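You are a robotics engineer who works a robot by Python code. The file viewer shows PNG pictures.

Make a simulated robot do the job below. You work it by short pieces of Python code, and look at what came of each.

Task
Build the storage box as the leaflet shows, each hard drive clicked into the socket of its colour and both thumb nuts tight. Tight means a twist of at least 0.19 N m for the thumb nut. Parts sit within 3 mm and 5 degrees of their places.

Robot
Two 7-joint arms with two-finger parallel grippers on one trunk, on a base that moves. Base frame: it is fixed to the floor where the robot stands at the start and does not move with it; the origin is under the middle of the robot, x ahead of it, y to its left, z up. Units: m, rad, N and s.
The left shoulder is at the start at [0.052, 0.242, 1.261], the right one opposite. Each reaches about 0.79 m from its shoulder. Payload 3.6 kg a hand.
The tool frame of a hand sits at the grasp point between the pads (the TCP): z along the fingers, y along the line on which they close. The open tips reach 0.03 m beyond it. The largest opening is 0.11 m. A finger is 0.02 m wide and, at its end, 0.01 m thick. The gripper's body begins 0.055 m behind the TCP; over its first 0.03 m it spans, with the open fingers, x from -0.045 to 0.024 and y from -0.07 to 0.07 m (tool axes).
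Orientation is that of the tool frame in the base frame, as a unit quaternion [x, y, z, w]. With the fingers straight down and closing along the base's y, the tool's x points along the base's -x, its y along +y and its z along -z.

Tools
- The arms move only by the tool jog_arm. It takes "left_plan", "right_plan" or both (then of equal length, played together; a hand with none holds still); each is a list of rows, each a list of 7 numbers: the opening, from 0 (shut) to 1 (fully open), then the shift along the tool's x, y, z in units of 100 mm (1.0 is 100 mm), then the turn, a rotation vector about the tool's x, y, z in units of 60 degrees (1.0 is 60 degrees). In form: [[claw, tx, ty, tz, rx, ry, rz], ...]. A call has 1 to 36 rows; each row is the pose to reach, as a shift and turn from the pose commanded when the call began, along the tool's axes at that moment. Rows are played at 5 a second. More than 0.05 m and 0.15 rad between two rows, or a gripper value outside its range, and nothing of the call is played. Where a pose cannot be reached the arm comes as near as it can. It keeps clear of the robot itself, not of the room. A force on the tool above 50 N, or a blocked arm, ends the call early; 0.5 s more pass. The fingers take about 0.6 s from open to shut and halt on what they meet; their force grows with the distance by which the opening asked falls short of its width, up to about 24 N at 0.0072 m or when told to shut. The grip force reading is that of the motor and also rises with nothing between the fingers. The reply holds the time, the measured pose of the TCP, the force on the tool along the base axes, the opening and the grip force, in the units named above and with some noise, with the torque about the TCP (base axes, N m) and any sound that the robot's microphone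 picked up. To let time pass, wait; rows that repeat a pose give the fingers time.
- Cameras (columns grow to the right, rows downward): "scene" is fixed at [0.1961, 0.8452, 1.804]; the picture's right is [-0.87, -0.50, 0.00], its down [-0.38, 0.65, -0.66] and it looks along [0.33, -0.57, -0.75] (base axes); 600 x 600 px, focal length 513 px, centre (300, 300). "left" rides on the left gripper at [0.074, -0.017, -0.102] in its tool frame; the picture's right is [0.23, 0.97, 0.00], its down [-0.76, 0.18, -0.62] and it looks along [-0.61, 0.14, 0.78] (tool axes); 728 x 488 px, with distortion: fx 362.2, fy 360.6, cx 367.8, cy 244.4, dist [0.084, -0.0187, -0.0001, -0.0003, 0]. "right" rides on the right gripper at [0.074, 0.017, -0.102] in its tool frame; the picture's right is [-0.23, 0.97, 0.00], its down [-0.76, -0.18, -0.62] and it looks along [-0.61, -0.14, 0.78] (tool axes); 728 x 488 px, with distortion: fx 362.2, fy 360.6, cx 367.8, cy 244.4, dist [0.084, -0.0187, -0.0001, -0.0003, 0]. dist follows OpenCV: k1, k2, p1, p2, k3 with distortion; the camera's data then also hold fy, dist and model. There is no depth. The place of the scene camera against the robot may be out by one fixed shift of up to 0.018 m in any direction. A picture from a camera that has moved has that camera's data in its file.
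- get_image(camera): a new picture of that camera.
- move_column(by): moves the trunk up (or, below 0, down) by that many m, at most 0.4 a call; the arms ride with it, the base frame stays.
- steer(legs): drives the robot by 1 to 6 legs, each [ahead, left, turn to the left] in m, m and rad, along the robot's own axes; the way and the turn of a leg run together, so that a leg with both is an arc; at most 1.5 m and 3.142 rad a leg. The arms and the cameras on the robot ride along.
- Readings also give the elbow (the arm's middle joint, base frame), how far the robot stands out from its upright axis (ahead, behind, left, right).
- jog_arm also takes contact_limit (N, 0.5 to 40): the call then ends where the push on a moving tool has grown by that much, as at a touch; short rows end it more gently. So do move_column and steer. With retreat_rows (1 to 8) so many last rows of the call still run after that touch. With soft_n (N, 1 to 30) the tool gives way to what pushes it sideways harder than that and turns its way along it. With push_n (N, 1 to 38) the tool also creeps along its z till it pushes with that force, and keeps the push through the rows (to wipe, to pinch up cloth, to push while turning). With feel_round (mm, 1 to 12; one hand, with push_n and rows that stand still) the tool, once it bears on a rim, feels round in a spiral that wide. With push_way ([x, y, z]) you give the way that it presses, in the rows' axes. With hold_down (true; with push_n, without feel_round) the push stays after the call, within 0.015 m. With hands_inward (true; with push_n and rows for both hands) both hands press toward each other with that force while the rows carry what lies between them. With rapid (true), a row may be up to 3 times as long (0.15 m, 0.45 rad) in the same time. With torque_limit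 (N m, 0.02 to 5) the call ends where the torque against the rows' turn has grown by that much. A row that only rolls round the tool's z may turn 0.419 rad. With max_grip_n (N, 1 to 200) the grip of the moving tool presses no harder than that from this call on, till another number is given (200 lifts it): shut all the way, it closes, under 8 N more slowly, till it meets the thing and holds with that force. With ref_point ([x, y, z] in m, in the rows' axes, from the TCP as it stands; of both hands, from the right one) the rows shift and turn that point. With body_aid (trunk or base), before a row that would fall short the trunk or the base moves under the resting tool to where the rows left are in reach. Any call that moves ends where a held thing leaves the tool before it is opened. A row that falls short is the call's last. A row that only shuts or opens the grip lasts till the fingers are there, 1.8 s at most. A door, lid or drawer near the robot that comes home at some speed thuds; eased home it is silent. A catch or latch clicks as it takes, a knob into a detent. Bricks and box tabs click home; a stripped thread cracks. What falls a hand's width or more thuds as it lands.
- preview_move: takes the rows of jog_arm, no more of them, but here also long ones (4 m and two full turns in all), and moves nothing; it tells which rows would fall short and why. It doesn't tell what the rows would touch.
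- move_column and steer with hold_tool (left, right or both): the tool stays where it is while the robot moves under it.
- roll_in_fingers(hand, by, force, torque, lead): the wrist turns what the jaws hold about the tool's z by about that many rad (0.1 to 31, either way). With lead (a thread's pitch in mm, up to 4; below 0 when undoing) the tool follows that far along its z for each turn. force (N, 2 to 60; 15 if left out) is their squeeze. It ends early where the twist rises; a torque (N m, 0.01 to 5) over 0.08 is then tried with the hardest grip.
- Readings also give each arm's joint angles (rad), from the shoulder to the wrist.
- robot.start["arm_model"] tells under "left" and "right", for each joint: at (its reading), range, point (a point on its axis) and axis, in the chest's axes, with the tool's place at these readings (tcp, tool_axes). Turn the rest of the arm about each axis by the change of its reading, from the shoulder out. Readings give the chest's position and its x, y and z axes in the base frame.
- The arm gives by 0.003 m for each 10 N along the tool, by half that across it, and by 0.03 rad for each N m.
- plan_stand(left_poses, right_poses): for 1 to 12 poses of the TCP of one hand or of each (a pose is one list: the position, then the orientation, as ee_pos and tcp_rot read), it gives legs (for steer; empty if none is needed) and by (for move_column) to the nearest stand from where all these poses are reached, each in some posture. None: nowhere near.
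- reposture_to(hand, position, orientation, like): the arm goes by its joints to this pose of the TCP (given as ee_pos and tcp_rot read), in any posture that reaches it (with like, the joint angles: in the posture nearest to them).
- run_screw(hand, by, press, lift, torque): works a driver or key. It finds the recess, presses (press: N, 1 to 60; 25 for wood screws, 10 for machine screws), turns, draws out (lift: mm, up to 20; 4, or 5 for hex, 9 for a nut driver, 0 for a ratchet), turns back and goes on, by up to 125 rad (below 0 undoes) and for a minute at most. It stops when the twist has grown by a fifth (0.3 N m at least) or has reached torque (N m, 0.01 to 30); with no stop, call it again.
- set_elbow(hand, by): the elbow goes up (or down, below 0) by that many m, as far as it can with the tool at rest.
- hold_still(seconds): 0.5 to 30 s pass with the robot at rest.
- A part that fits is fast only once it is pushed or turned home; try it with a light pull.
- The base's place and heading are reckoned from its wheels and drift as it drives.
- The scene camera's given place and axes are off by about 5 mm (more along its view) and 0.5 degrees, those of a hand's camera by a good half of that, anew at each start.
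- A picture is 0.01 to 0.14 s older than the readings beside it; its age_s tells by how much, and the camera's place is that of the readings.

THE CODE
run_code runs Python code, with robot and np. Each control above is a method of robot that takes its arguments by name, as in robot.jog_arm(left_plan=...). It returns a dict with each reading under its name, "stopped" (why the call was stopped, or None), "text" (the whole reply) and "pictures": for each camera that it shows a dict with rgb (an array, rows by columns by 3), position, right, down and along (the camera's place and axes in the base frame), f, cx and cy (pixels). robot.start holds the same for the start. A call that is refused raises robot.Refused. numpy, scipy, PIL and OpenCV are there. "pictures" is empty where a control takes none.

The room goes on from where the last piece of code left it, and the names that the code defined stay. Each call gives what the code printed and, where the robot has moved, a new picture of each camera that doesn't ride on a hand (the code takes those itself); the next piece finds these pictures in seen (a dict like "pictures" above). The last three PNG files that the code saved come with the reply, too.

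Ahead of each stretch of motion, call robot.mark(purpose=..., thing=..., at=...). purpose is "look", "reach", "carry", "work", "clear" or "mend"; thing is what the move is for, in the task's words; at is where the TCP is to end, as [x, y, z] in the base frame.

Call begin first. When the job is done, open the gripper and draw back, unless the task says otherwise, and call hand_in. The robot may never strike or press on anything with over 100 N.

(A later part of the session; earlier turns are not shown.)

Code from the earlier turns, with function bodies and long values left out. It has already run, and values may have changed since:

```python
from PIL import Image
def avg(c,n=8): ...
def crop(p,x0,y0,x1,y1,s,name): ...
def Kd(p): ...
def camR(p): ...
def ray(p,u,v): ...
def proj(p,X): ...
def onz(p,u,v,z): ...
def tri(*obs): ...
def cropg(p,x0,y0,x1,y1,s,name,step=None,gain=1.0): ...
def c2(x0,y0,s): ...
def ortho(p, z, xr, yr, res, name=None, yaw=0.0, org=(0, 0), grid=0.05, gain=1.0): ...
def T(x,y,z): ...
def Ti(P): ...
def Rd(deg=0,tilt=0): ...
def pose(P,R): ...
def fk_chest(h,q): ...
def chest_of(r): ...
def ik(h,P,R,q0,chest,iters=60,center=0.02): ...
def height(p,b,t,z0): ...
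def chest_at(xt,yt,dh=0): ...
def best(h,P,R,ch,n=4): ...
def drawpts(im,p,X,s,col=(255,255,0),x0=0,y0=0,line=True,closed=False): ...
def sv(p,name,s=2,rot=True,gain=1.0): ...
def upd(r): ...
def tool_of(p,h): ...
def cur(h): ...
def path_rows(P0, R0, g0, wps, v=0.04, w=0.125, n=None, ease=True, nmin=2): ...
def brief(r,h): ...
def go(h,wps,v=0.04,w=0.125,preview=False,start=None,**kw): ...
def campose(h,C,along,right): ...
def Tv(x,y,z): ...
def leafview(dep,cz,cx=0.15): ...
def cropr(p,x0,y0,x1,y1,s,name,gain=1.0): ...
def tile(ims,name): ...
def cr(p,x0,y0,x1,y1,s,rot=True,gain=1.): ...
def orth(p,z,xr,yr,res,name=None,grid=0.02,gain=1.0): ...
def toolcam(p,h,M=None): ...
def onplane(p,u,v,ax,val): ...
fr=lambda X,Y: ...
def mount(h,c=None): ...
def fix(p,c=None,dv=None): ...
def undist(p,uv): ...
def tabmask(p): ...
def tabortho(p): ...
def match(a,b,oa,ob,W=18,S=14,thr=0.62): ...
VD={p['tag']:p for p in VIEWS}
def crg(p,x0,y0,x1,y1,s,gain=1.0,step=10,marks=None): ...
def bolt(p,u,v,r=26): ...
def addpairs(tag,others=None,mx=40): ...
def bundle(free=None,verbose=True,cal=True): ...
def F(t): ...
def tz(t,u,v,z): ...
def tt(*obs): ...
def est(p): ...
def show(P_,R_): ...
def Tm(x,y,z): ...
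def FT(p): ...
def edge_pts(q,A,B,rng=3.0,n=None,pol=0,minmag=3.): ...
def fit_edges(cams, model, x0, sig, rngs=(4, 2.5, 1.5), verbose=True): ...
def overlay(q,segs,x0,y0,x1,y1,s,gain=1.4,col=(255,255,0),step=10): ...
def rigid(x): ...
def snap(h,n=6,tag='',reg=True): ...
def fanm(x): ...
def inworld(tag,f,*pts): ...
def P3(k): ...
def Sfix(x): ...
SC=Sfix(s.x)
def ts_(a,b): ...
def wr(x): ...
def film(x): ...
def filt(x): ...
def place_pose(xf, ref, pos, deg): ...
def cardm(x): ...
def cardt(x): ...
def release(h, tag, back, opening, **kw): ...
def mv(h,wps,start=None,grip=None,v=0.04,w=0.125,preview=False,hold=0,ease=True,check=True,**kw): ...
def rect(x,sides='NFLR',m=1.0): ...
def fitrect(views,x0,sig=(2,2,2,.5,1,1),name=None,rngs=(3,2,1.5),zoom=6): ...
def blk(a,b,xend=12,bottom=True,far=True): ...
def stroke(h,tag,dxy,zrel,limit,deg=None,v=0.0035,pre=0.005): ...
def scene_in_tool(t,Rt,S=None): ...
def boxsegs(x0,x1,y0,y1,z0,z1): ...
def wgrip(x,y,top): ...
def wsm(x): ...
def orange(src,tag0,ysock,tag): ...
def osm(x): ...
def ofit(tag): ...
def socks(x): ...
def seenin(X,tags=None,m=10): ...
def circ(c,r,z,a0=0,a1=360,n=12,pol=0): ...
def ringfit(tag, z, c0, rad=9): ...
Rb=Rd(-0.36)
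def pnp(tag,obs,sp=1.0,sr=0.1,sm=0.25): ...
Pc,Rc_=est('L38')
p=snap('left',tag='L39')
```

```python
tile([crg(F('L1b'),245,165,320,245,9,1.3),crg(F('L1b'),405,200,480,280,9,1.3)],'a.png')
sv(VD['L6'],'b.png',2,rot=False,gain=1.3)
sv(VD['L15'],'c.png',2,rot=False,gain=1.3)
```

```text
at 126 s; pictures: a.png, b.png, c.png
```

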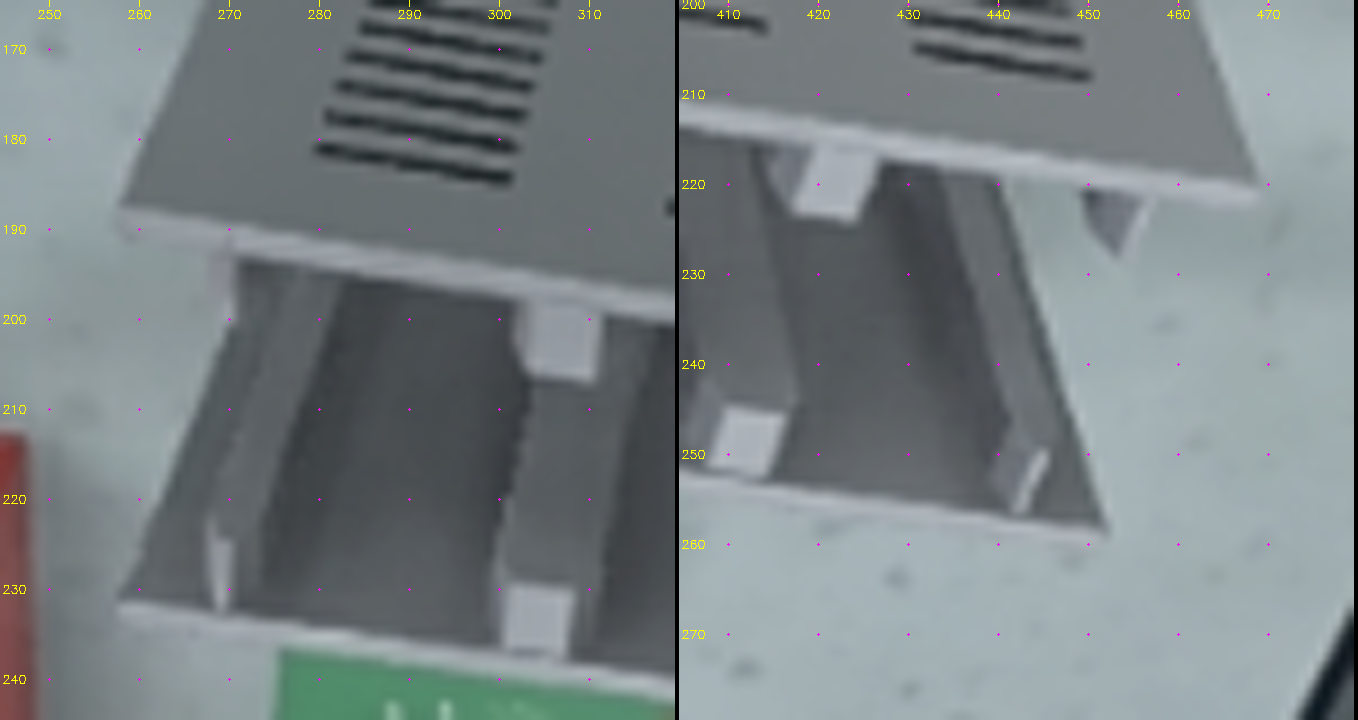

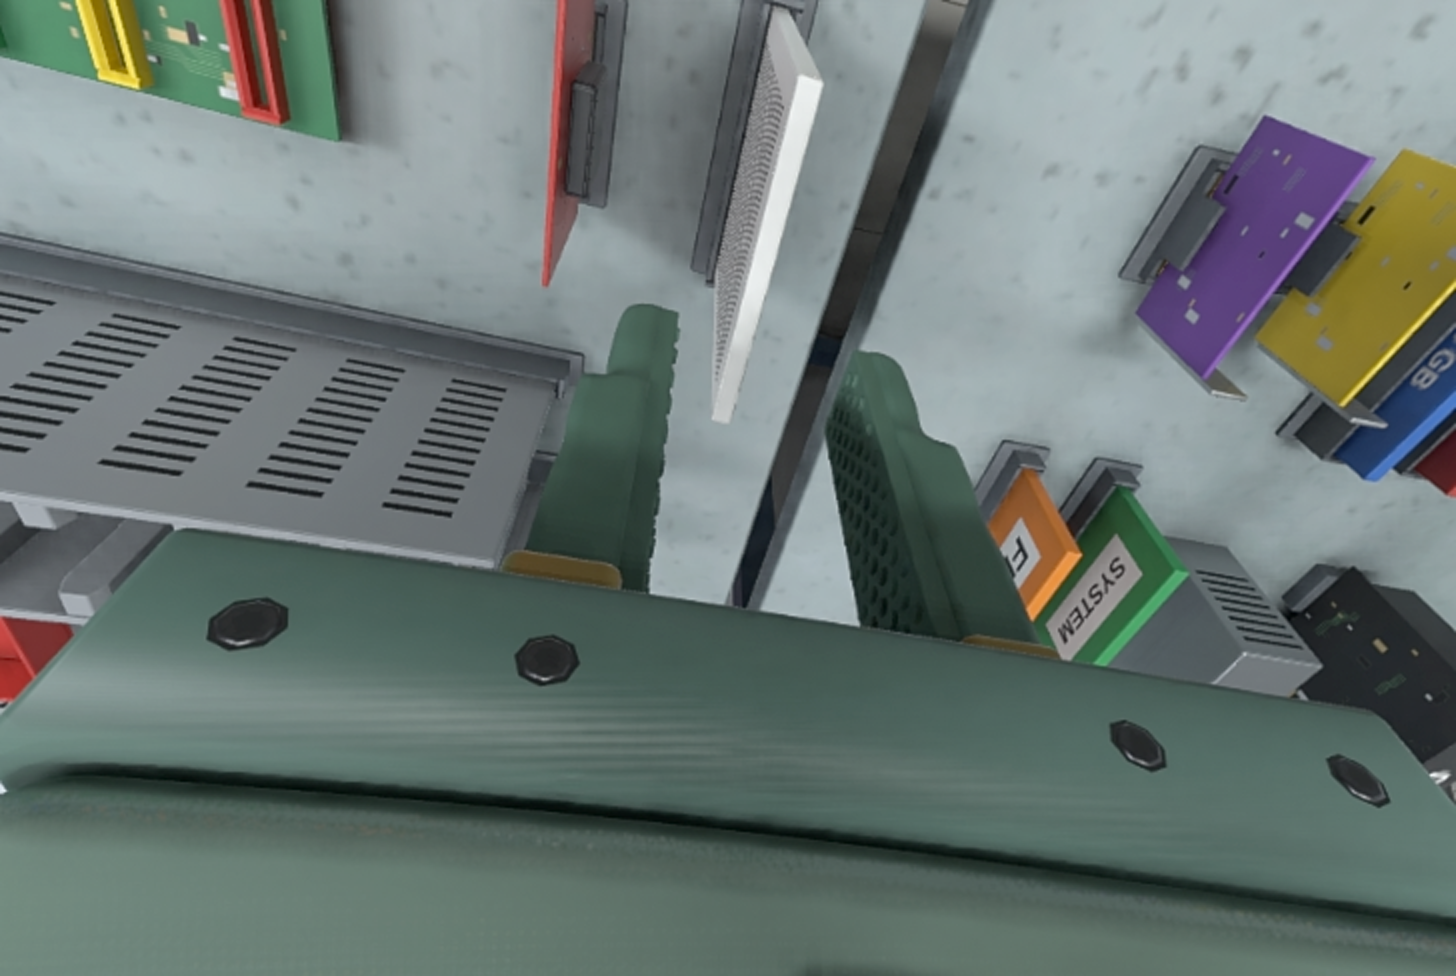

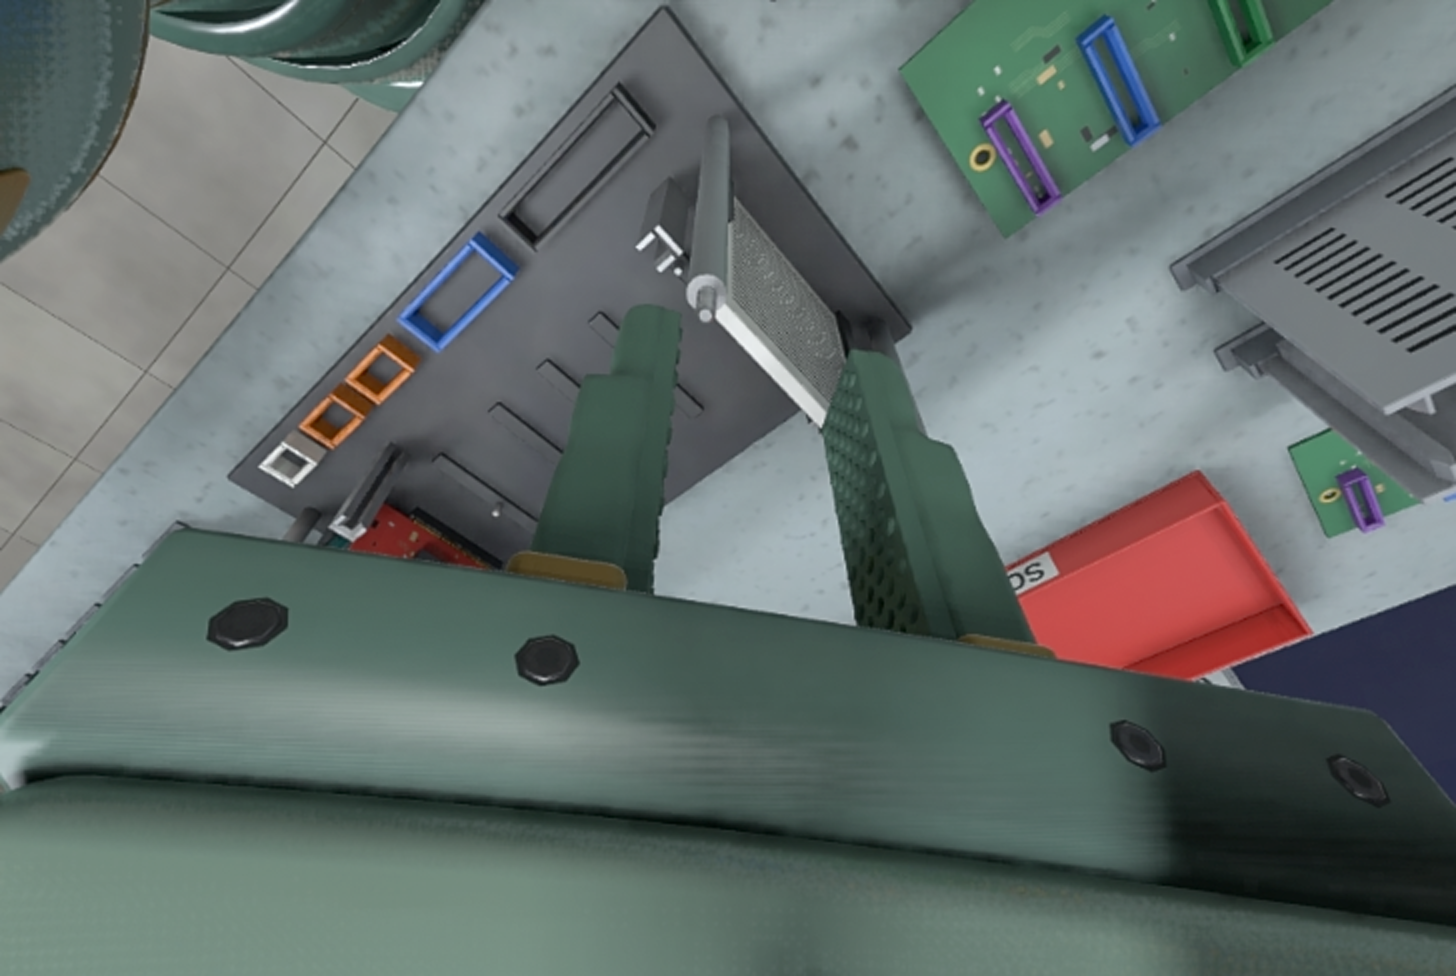

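```python
tile([crg(F('L15'),578,110,728,260,6,1.3),crg(F('L6'),215,165,300,295,6,1.3)],'a.png')
# leaflet step 7 and 8 again
print([t for t in VD])
sv(VD['R1'],'b.png',2,rot=True,gain=1.2)
```

```text
['L1', 'L1b', 'R1', 'L2', 'L3', 'L4', 'L5', 'L0', 'R0', 'L6', 'L7', 'L8', 'L9', 'L10', 'L11', 'L12', 'L13', 'L14', 'L15', 'L16', 'L17', 'L18', 'L19', 'L20', 'L21', 'L22', 'L23', 'L24', 'L25', 'L26', 'L27', 'L28', 'L29g', 'L29', 'L30', 'L31', 'L32g', 'L32', 'L33', 'L34', 'L35', 'L35g', 'L36', 'L37', 'L38', 'L39']
at 126 s; pictures: a.png, b.png
```

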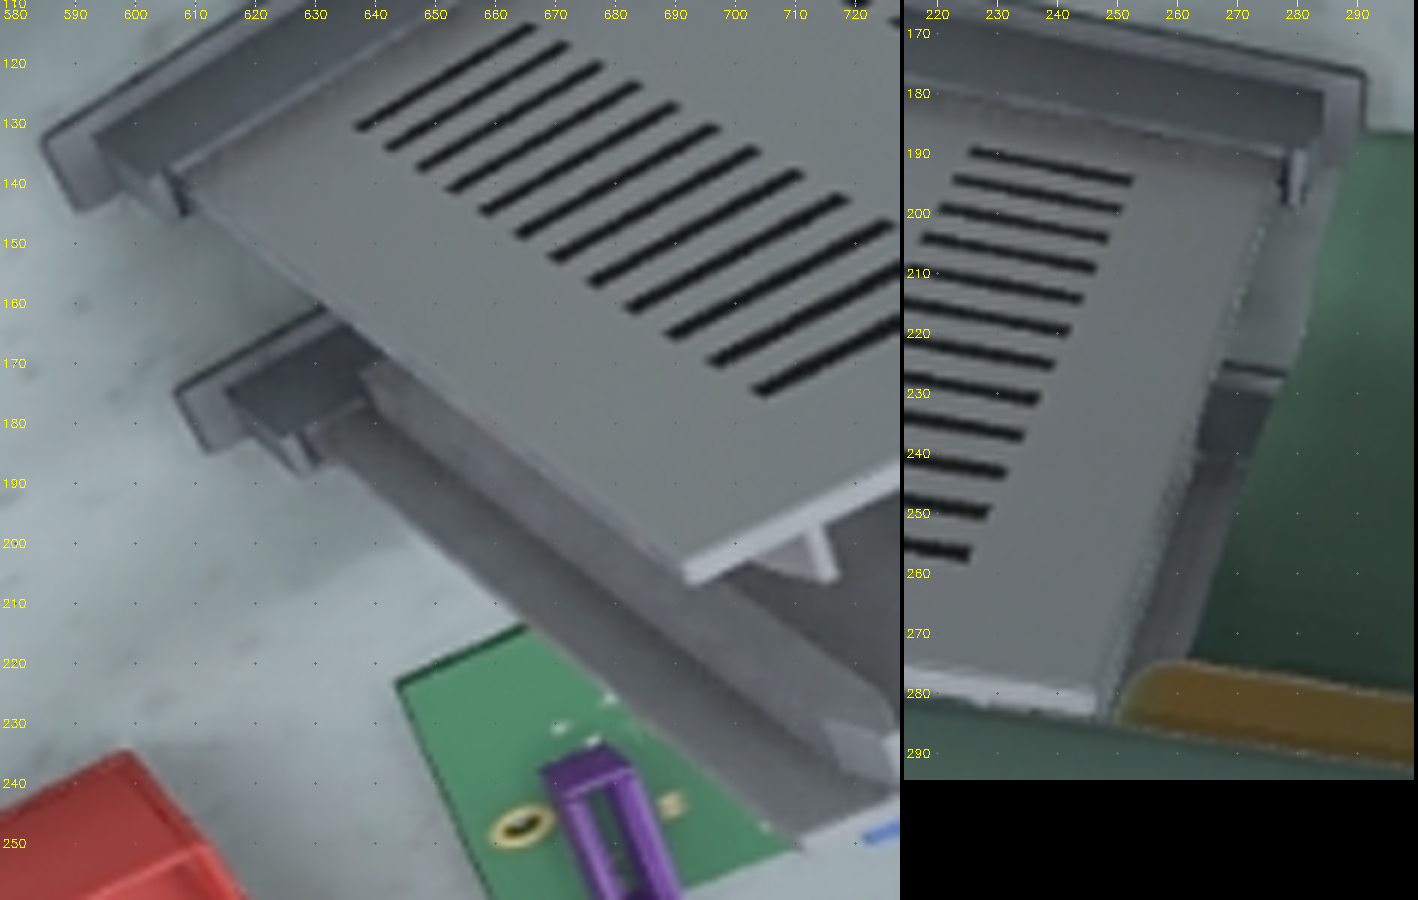

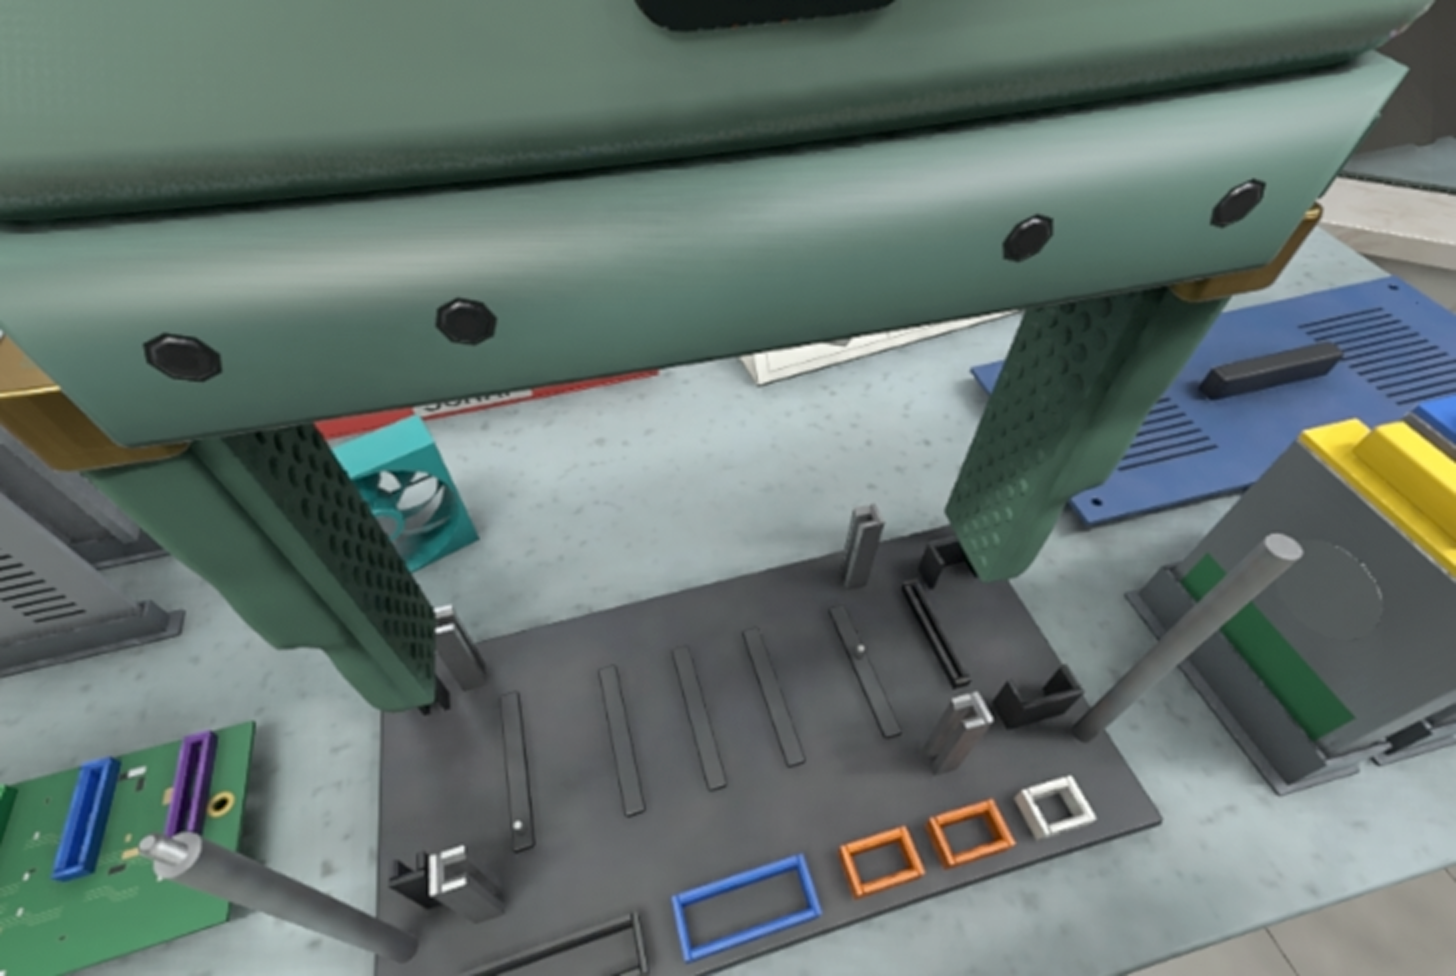

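```python
print('front wall R outer',tt(('L1b',257.7,187.6),('L15',691,203.5)))
print('front wall R inner',tt(('L1b',257.8,190.3),('L15',693,206.7)))
print('front wall L outer',tt(('L1b',468.8,220),('L6',246.3,279.8)))
print('back wall R outer',tt(('L1b',257.6,233),('L15',711.7,251.3)))
print('rib R tip',tt(('L1b',268.2,199),('L15',714.5,206.5)))
z=.985
for n,uv in dict(fRo=(257.7,187.6),fRi=(257.8,190.3),fLo=(468.8,220),fLi=(468.3,222.3),bRi=(257.6,231.2),bRo=(257.6,233),bLi=(452,257.8),bLo=(452,259.3),rib1a=(303,206),rib1b=(310.5,207),rib4a=(416.8,223.2),rib4b=(424.2,224.2),brib1a=(300.8,229),brib1b=(308.2,229.8),brib4a=(409.5,244.5),brib4b=(416.3,245.3)).items(): print(n,tz('L1b',*uv,z))
```

```text
front wall R outer (array([154.6, 292.2, 987.7]), [0.3, 0.3])
front wall R inner (array([157.4, 292.3, 988.4]), [0.1, 0.1])
front wall L outer (array([154.9, 509.4, 988. ]), [0.1, 0.1])
back wall R outer (array([210.5, 291.9, 988.6]), [0.3, 0.3])
rib R tip (array([165.2, 302.4, 989.3]), [0.0, 0.0])
fRo [156.5 291.4 985. ]
fRi [159.6 291.5 985. ]
fLo [156.7 510.7 985. ]
fLi [159.6 511.2 985. ]
bRi [211.2 290.9 985. ]
bRo [213.7 290.9 985. ]
bLi [210.7 510.5 985. ]
bLo [212.9 511.2 985. ]
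rib1a [170.  336.5 985. ]
rib1b [169.8 344.1 985. ]
rib4a [170.3 457.6 985. ]
rib4b [170.2 465.8 985. ]
brib1a [199.9 336.2 985. ]
brib1b [199.6 344.1 985. ]
brib4a [200.1 457.4 985. ]
brib4b [199.9 465.2 985. ]
at 126 s; pictures: none, as the robot has not moved
```

```python
st=est('L39')
wp=[(Tm(14,21.5,985),Rd(-0.4),0.24),(Tm(60,70,1095),Rd(-25),0.24),(Tm(140,280,1105),Rd(-70),0.22),(Tm(156.2,400.8,1050),Rd(-90),0.2)]
mv('left',wp+[(Tm(156.2,400.8,990),Rd(-90),0.2)],start=st,preview=True)
mv('left',wp+[(Tm(209.8,400.8,990),Rd(-90),0.2)],start=st,preview=True)
mv('left',wp+[(Tm(156,21,1127),Rd(-90),0.2),(Tm(-41,21,1127),Rd(-90),0.2),(Tm(-41,21,998),Rd(-90),0.2)],start=st,preview=True,v=0.05,w=0.15)
```

```text
18 every row is in reach
19 every row is in reach
Traceback (most recent call last):
  File "code102", line 5, in <module>
    mv('left',wp+[(Tm(156,21,1127),Rd(-90),0.2),(Tm(-41,21,1127),Rd(-90),0.2),(Tm(-41,21,998),Rd(-90),0.2)],start=st,preview=True,v=0.05,w=0.15)
    ~~^^^^^^^^^^^^^^^^^^^^^^^^^^^^^^^^^^^^^^^^^^^^^^^^^^^^^^^^^^^^^^^^^^^^^^^^^^^^^^^^^^^^^^^^^^^^^^^^^^^^^^^^^^^^^^^^^^^^^^^^^^^^^^^^^^^^^^^^^^
  File "code57", line 9, in mv
    tx=robot.preview_move(**{h+'_plan':rows})['text']
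       ~~~~~~~~~~~~~~~~~~^^^^^^^^^^^^^^^^^^^^
Refused: the rows must be a list of 1 to 36 entries
at 126 s; pictures: scene
```

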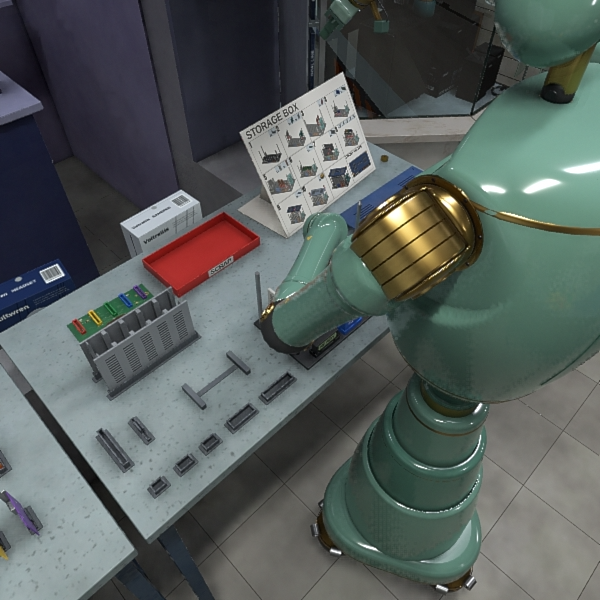

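```python
def pv(h,wps,start):
    P0,R0_=start; rows=[]
    for w_ in wps:
        rows.append([0.2,*map(float,R0_.inv().apply(w_[0]-P0)*10),*map(float,(R0_.inv()*w_[1]).as_rotvec()/np.radians(60))])
    print(robot.preview_move(**{h+'_plan':rows})['text'])
pv('left',wp+[(Tm(156.2,400.8,990),Rd(-90)),(Tm(156,400,1100),Rd(-90)),(Tm(156,21,1127),Rd(-90)),(Tm(-41,21,1127),Rd(-90)),(Tm(-41,21,998),Rd(-90))],st)
```

```text
every row is in reach
at 126 s; pictures: scene
```

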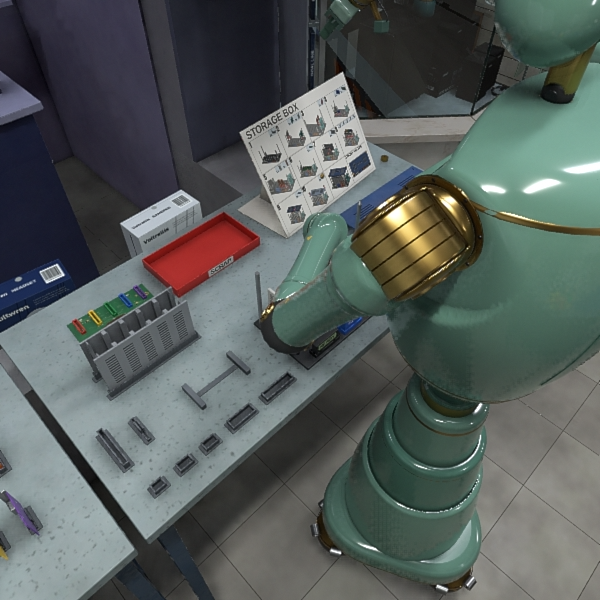

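```python
robot.mark(purpose='clear',thing='backplane',at=[float(v) for v in Tm(14,21.5,985)])
st=release('left','L39',0.0038,0.2)
robot.mark(purpose='reach',thing='cage wall',at=[float(v) for v in Tm(156.2,400.8,990)])
wp=[(Tm(14,21.5,985),Rd(-0.4),0.2),(Tm(60,70,1095),Rd(-25),0.2),(Tm(140,280,1105),Rd(-70),0.2),(Tm(156.2,400.8,1045),Rd(-90),0.2)]
r=mv('left',wp,start=st)
p=snap('left',tag='L40'); print(addpairs('L40')); bundle(free=['L40'],cal=False); print(show(*est('L40')))
sv(p,'a.png',2,rot=False,gain=1.3)
```

```text
t=127.0 left T=[ 14.0135  21.4584 909.9   ] ypr=[-0.4  0.4  0.2] F=[-0.2, -0.4, 0.6] M=[0.0, 0.01, -0.01] w=0.0216 gf=0.1 q=[0.532, 0.22, -1.133, 1.478, 1.141, -1.854, 1.669] stopped=None
   >> left joints allow a turn about the tool's z of: [4.712, -1.571]
t=131.0 left T=[ 158.0347  400.9258 1045.4   ] ypr=[-90.3   0.    0.2] F=[0.0, -0.1, -0.3] M=[-0.01, -0.01, 0.01] w=0.0216 gf=0.0 q=[0.585, 0.681, -0.311, 1.316, 1.501, -2.159, -0.7] stopped=None
   >> left joints allow a turn about the tool's z of: [2.269, -5.236]
{'L1': 15, 'L1b': 23, 'L0': 12, 'L6': 12, 'L7': 8, 'L8': 8, 'L9': 6, 'L10': 12, 'L11': 10, 'L15': 19, 'L16': 10, 'L24': 3, 'L28': 13, 'L29g': 8, 'L31': 14, 'L32g': 4, 'L34': 6}
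  L40 [ 0.4   0.19  0.22 -0.12  0.12 -0.03] sd [0.1  0.14 0.16 0.05 0.02 0.02]
{('L24', 'L40'): 1.2, 'dv': 0.92}
(array([ 157.38,  400.12, 1045.48]), array([-90.33,  -0.24,   0.06]))
at 131 s; pictures: scene, a.png
```

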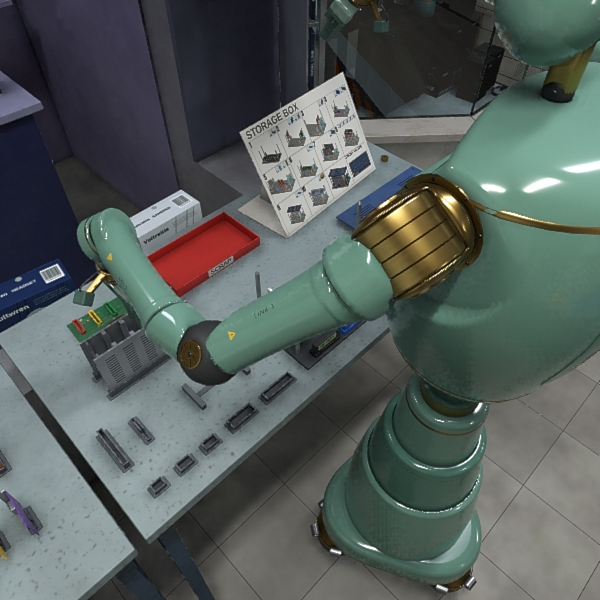

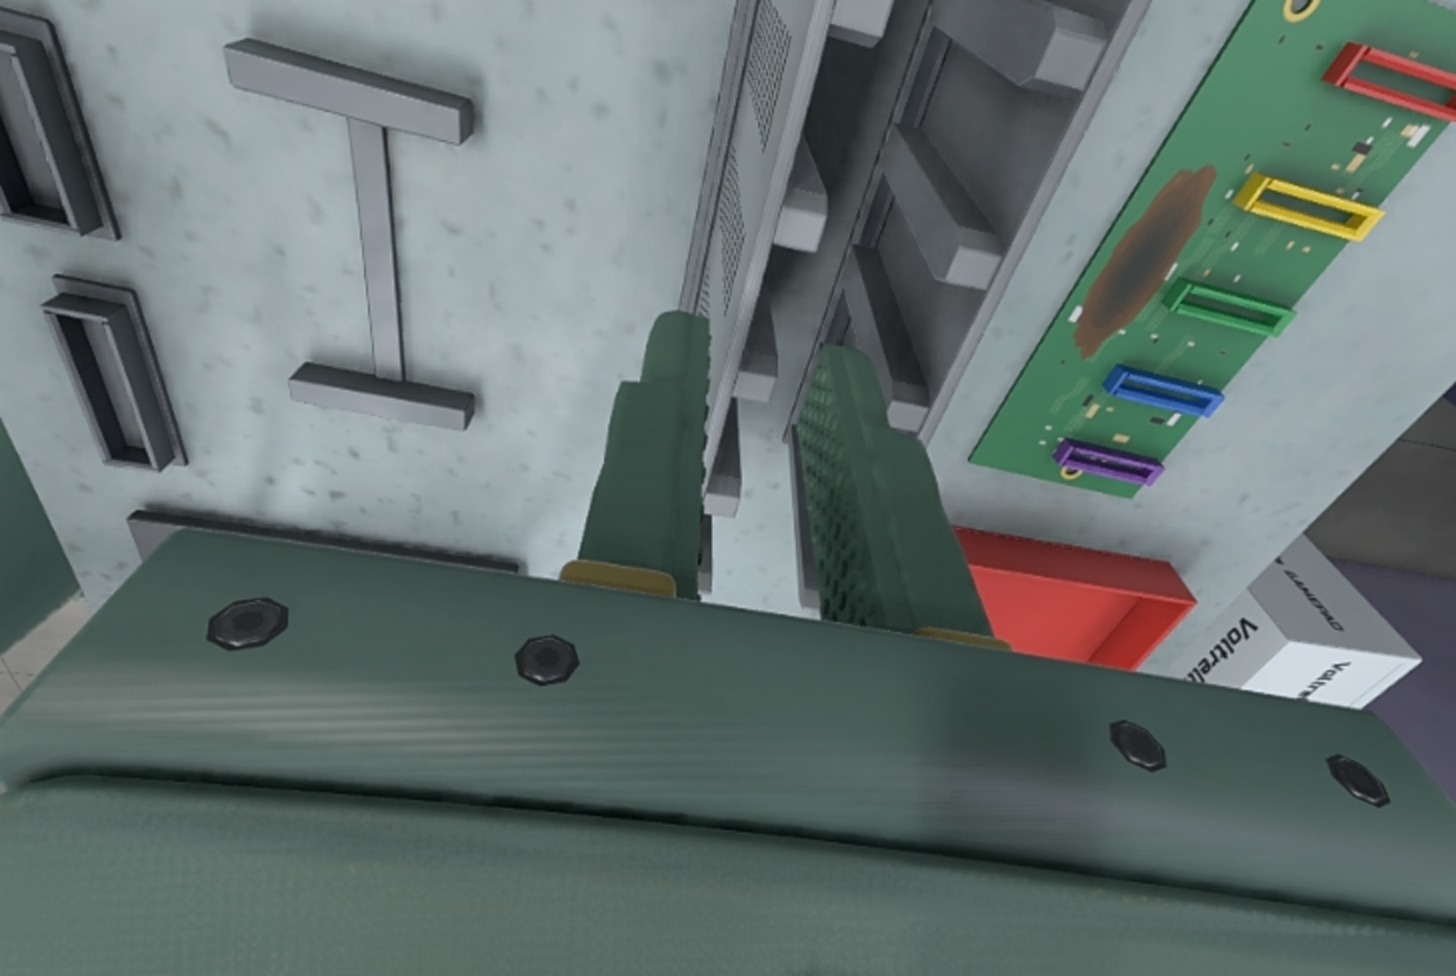

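```python
for n,uv in dict(r4a=(437,23),r3a=(388,121),r3b=(407.5,126),r2b=(385,200),r1b=(367.5,258),t0=(409,0),t1=(416,0),b4=(514.5,41),b3=(472.5,140)).items(): print(n,tz('L40',*uv,.988))
Image.fromarray(crg(F('L40'),335,0,590,260,4,1.4)).save('a.png')
```

```text
r4a [166.9 455.7 988. ]
r3a [158.7 417.4 988. ]
r3b [167.6 417.2 988. ]
r2b [167.6 378.4 988. ]
r1b [167.7 338.3 988. ]
t0 [154.8 459.9 988. ]
t1 [157.3 460.4 988. ]
b4 [197.3 456.3 988. ]
b3 [197.9 417.3 988. ]
at 131 s; pictures: a.png
```

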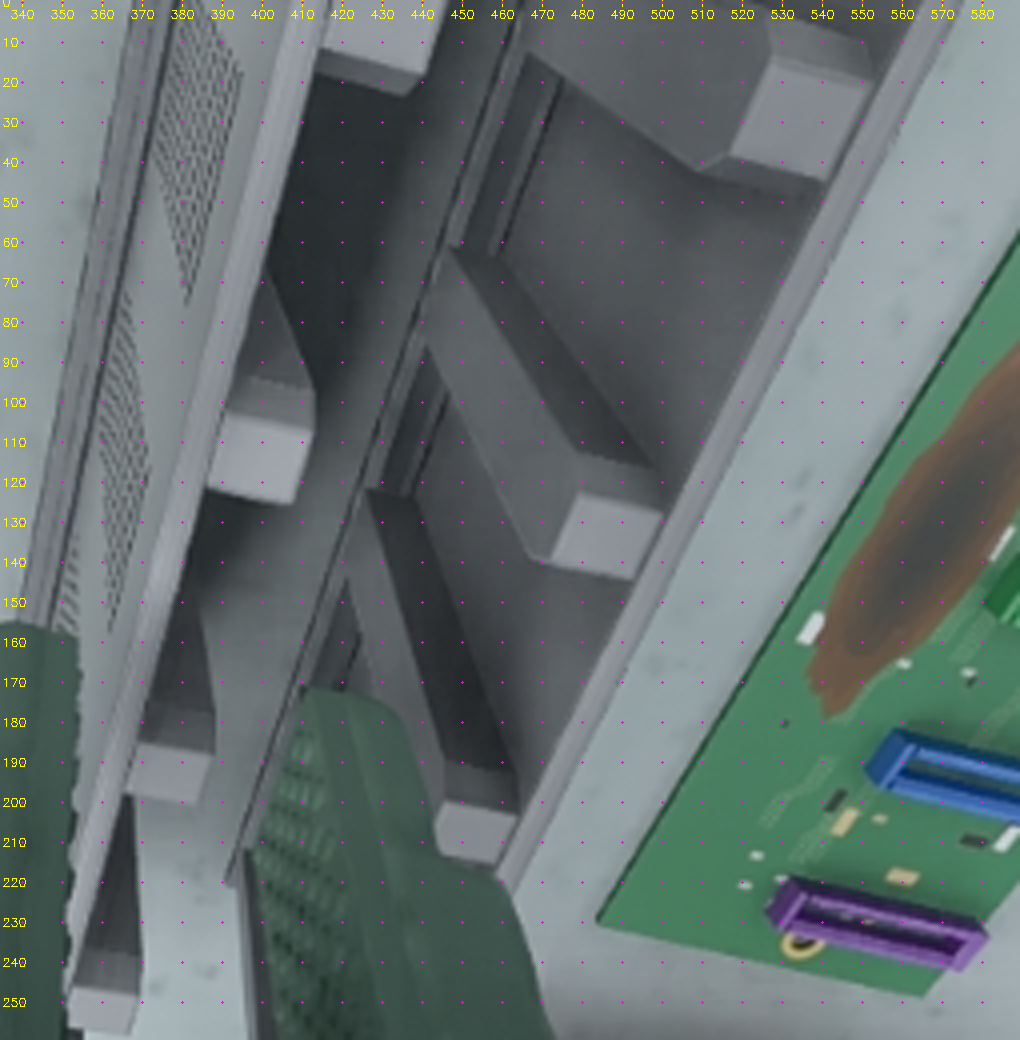

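```python
WL=dict(t=1.5,L=108.7,hw=3.8,d=11.5,pit=40.0,H=124.6)
def wallsegs(f,s,what,W=WL):
    t,L,hw,d,pit=W['t'],W['L'],W['hw'],W['d'],W['pit']; S=[]
    for w_ in what:
        if w_[0]=='out': S.append((f(-s*t,w_[1],0),f(-s*t,w_[2],0)))
        elif w_[0]=='in': S.append((f(s*t,w_[1],0),f(s*t,w_[2],0)))
        elif w_[0]=='rib':
            y=w_[1]*pit
            if '+' in w_[2]: S.append((f(s*(t+1.5),y+hw,0),f(s*(d-1),y+hw,0)))
            if '-' in w_[2]: S.append((f(s*(t+1.5),y-hw,0),f(s*(d-1),y-hw,0)))
            if 'f' in w_[2]: S.append((f(s*d,y-hw+1,0),f(s*d,y+hw-1,0)))
        elif w_[0]=='end': S.append((f(s*t*w_[2],w_[1]*L,w_[3]),f(s*t*w_[2],w_[1]*L,w_[4])))
    return S
def fitwall(s,views,x0,sig,name=None,zoom=4):
    cams={k:F(k) for k in views}
    def model(x):
        W=dict(WL); 
        if len(x)>6: W.update(L=x[6],hw=x[7],d=x[8],pit=x[9],t=x[10])
        return {k:wallsegs(wr(x),s,views[k],W) for k in views}
    x=fit_edges(cams,model,x0,sig,(3,2,1.5)); ims=[]
    for k in views:
        M=model(x)[k]; uv=proj(cams[k],np.array([q[:2] for q in M]).reshape(-1,3)); lo=np.maximum(uv.min(0)-10,0).astype(int); hi=np.minimum(uv.max(0)+10,[728,488]).astype(int)
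        ims.append(overlay(cams[k],M,lo[0],lo[1],hi[0],hi[1],zoom,1.3,step=50))
    if name: tile(ims,name)
    return x
vf={'L40':[('out',-10,55),('in',-12,12),('in',28,52),('rib',1.5,'-'),('rib',.5,'+-f'),('rib',-.5,'+-f'),('rib',-1.5,'+-f')],
    'L1b':[('out',-105,105),('rib',1.5,'-f'),('rib',.5,'f'),('rib',-.5,'f'),('rib',-1.5,'f'),('end',1,-1,-5,-90),('end',-1,-1,-5,-90)],
    'L15':[('out',-106,-90),('end',-1,1,-5,-90)],'L6':[('out',40,105),('end',1,1,-5,-90)]}
xw1=fitwall(1,vf,[156.2,401,988,0,0,0,108.7,3.8,11.5,40,1.5],[1,1,1,.2,.5,.5,.5,.4,.5,.2,.3],'a.png',3)
vb={'L40':[('out',-15,60),('in',-12,12),('in',28,52),('rib',1.5,'+-f'),('rib',.5,'+-f'),('rib',-.5,'+f')],
    'L1b':[('out',-105,105),('rib',1.5,'f'),('rib',.5,'f'),('rib',-.5,'f'),('rib',-1.5,'f'),('end',1,1,-5,-50),('end',-1,1,-5,-50)],
    'L15':[('end',-1,-1,-5,-90)]}
xw2=fitwall(-1,vb,[209.5,401,988,0,0,0,108.7,3.8,11.5,40,1.5],[1,1,1,.2,.5,.5,.5,.4,.5,.2,.3],'b.png',3)
```

```text
fit [155.86 401.39 988.34   0.14   0.03  -0.14 109.36   3.93  11.7   39.88   1.67] sd [0.06 0.07 0.12 0.09 0.27 0.07 0.09 0.04 0.09 0.06 0.05] 
  res [(25, 0.18), (16, 0.04), (23, -0.08), (6, 0.13), (5, 0.1), (5, -0.54), (4, 0.38), (5, -0.07), (4, 0.61), (3, 1.14), (4, 0.04), (4, 0.1), (3, -0.16), (25, -0.31), (3, -0.38), (3, -0.04), (3, -0.31), (3, -0.21), (3, -0.29), (13, 0.48), (13, 0.38), (9, 0.15), (25, 0.11), (25, -0.28), (18, 0.16)]
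fit [209.7  401.34 988.68  -0.15  -0.42  -0.15 108.84   3.95  12.41  39.86   1.83] sd [0.16 0.13 0.31 0.15 0.41 0.09 0.2  0.03 0.08 0.08 0.05] 
  res [(25, 0.04), (16, 0.14), (23, -0.09), (7, -0.01), (6, -0.07), (6, 0.06), (5, 0.06), (5, 0.1), (4, 0.17), (5, -0.28), (2, -0.03), (15, -0.43), (3, -0.19), (3, -0.21), (3, -0.23), (3, 0.02), (8, 1.02), (7, 0.05), (18, 0.2)]
at 131 s; pictures: a.png, b.png
```

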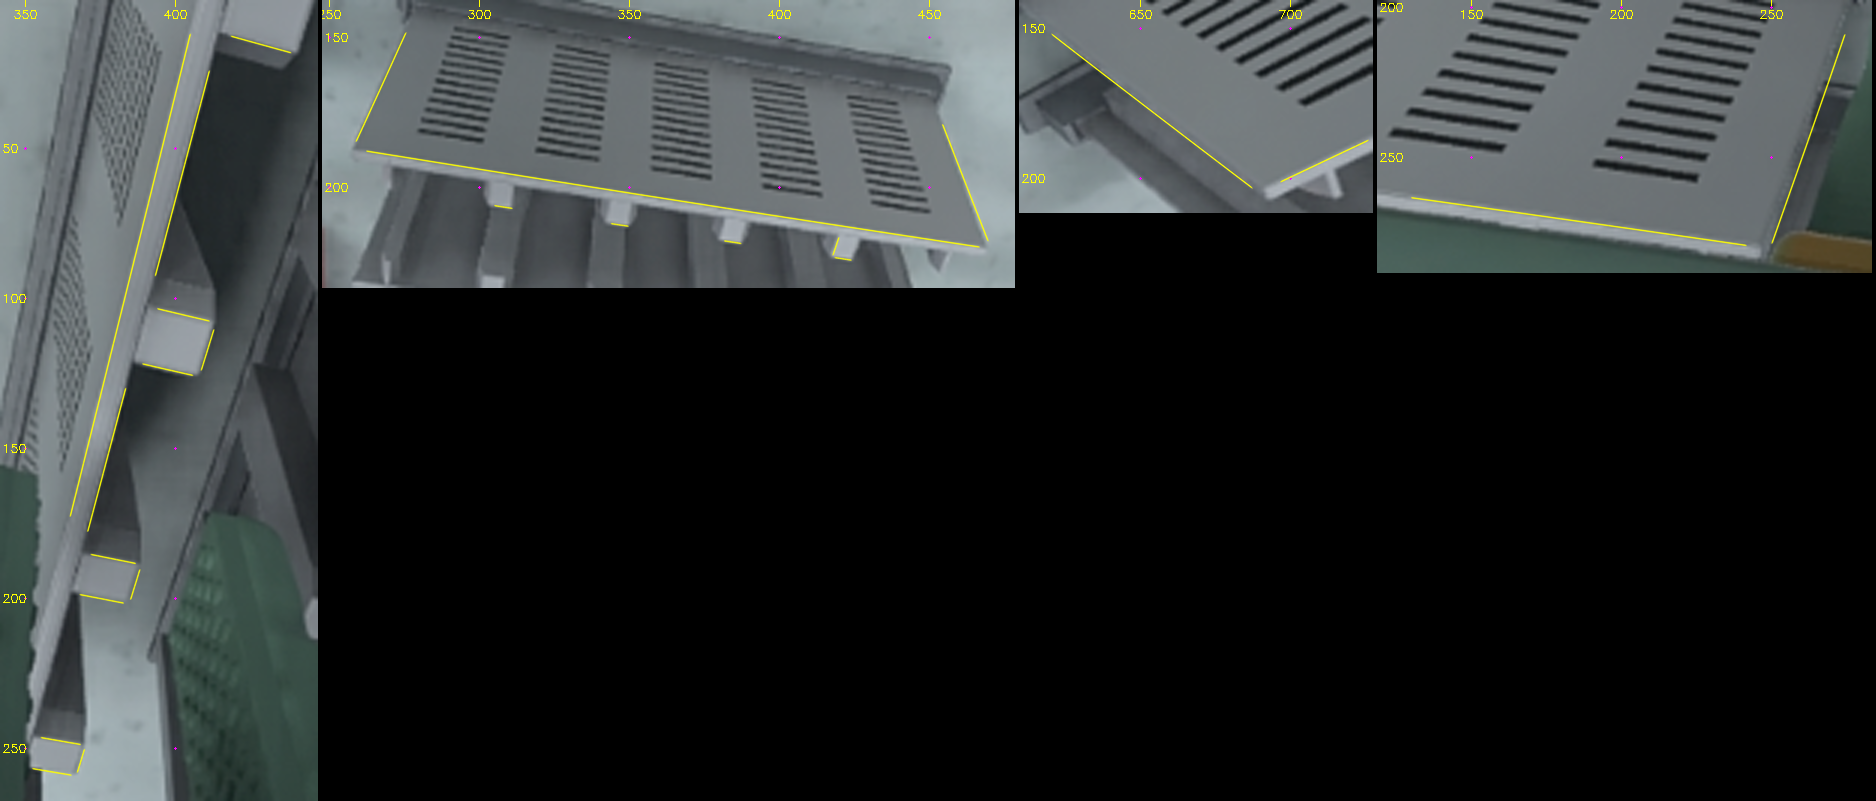

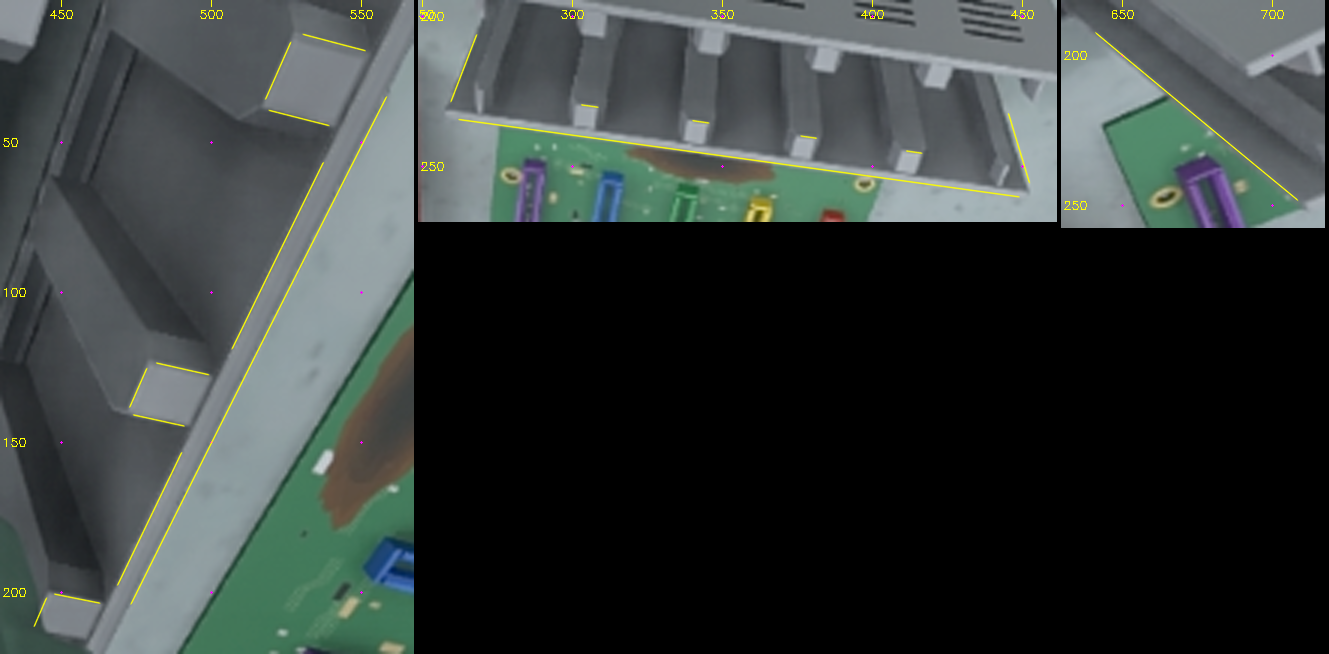

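```python
WL.update(t=1.65,L=109,hw=3.93,d=11.8,pit=39.9)
Rw=Rd(-90.14)
r=mv('left',[(Tm(155.9,401.3,1026),Rw,0.2),(Tm(155.9,401.3,991),Rw,0.2)],start=est('L40'),v=0.014,contact_limit=6)
p=snap('left',tag='L41'); print(addpairs('L41')); bundle(free=['L41'],cal=False); print(show(*est('L41')))
sv(p,'a.png',2,rot=False,gain=1.3)
```

```text
t=133.6 left T=[155.2359 401.7423 990.8   ] ypr=[-90.1   0.    0.2] F=[0.0, 0.5, 0.0] M=[0.0, -0.03, 0.03] w=0.0216 gf=0.1 q=[0.553, 0.634, -0.33, 1.187, 1.339, -1.95, -0.869] stopped=None
   >> left joints allow a turn about the tool's z of: [2.094, -5.061]
{'L1': 12, 'L1b': 18, 'L6': 11, 'L7': 9, 'L8': 7, 'L9': 3, 'L10': 10, 'L11': 10, 'L15': 10, 'L16': 4, 'L24': 4, 'L25': 3, 'L28': 12, 'L29g': 6, 'L31': 12, 'L32g': 5, 'L40': 40}
  L41 [ 1.04 -0.06 -0.15 -0.02  0.04  0.06] sd [0.07 0.11 0.13 0.05 0.02 0.02]
{('L9', 'L41'): 1.14, ('L24', 'L41'): 1.24, ('L25', 'L41'): 1.53, 'dv': 0.72}
(array([156.21, 402.03, 991.72]), array([-90.22,  -0.14,   0.05]))
at 134 s; pictures: scene, a.png
```

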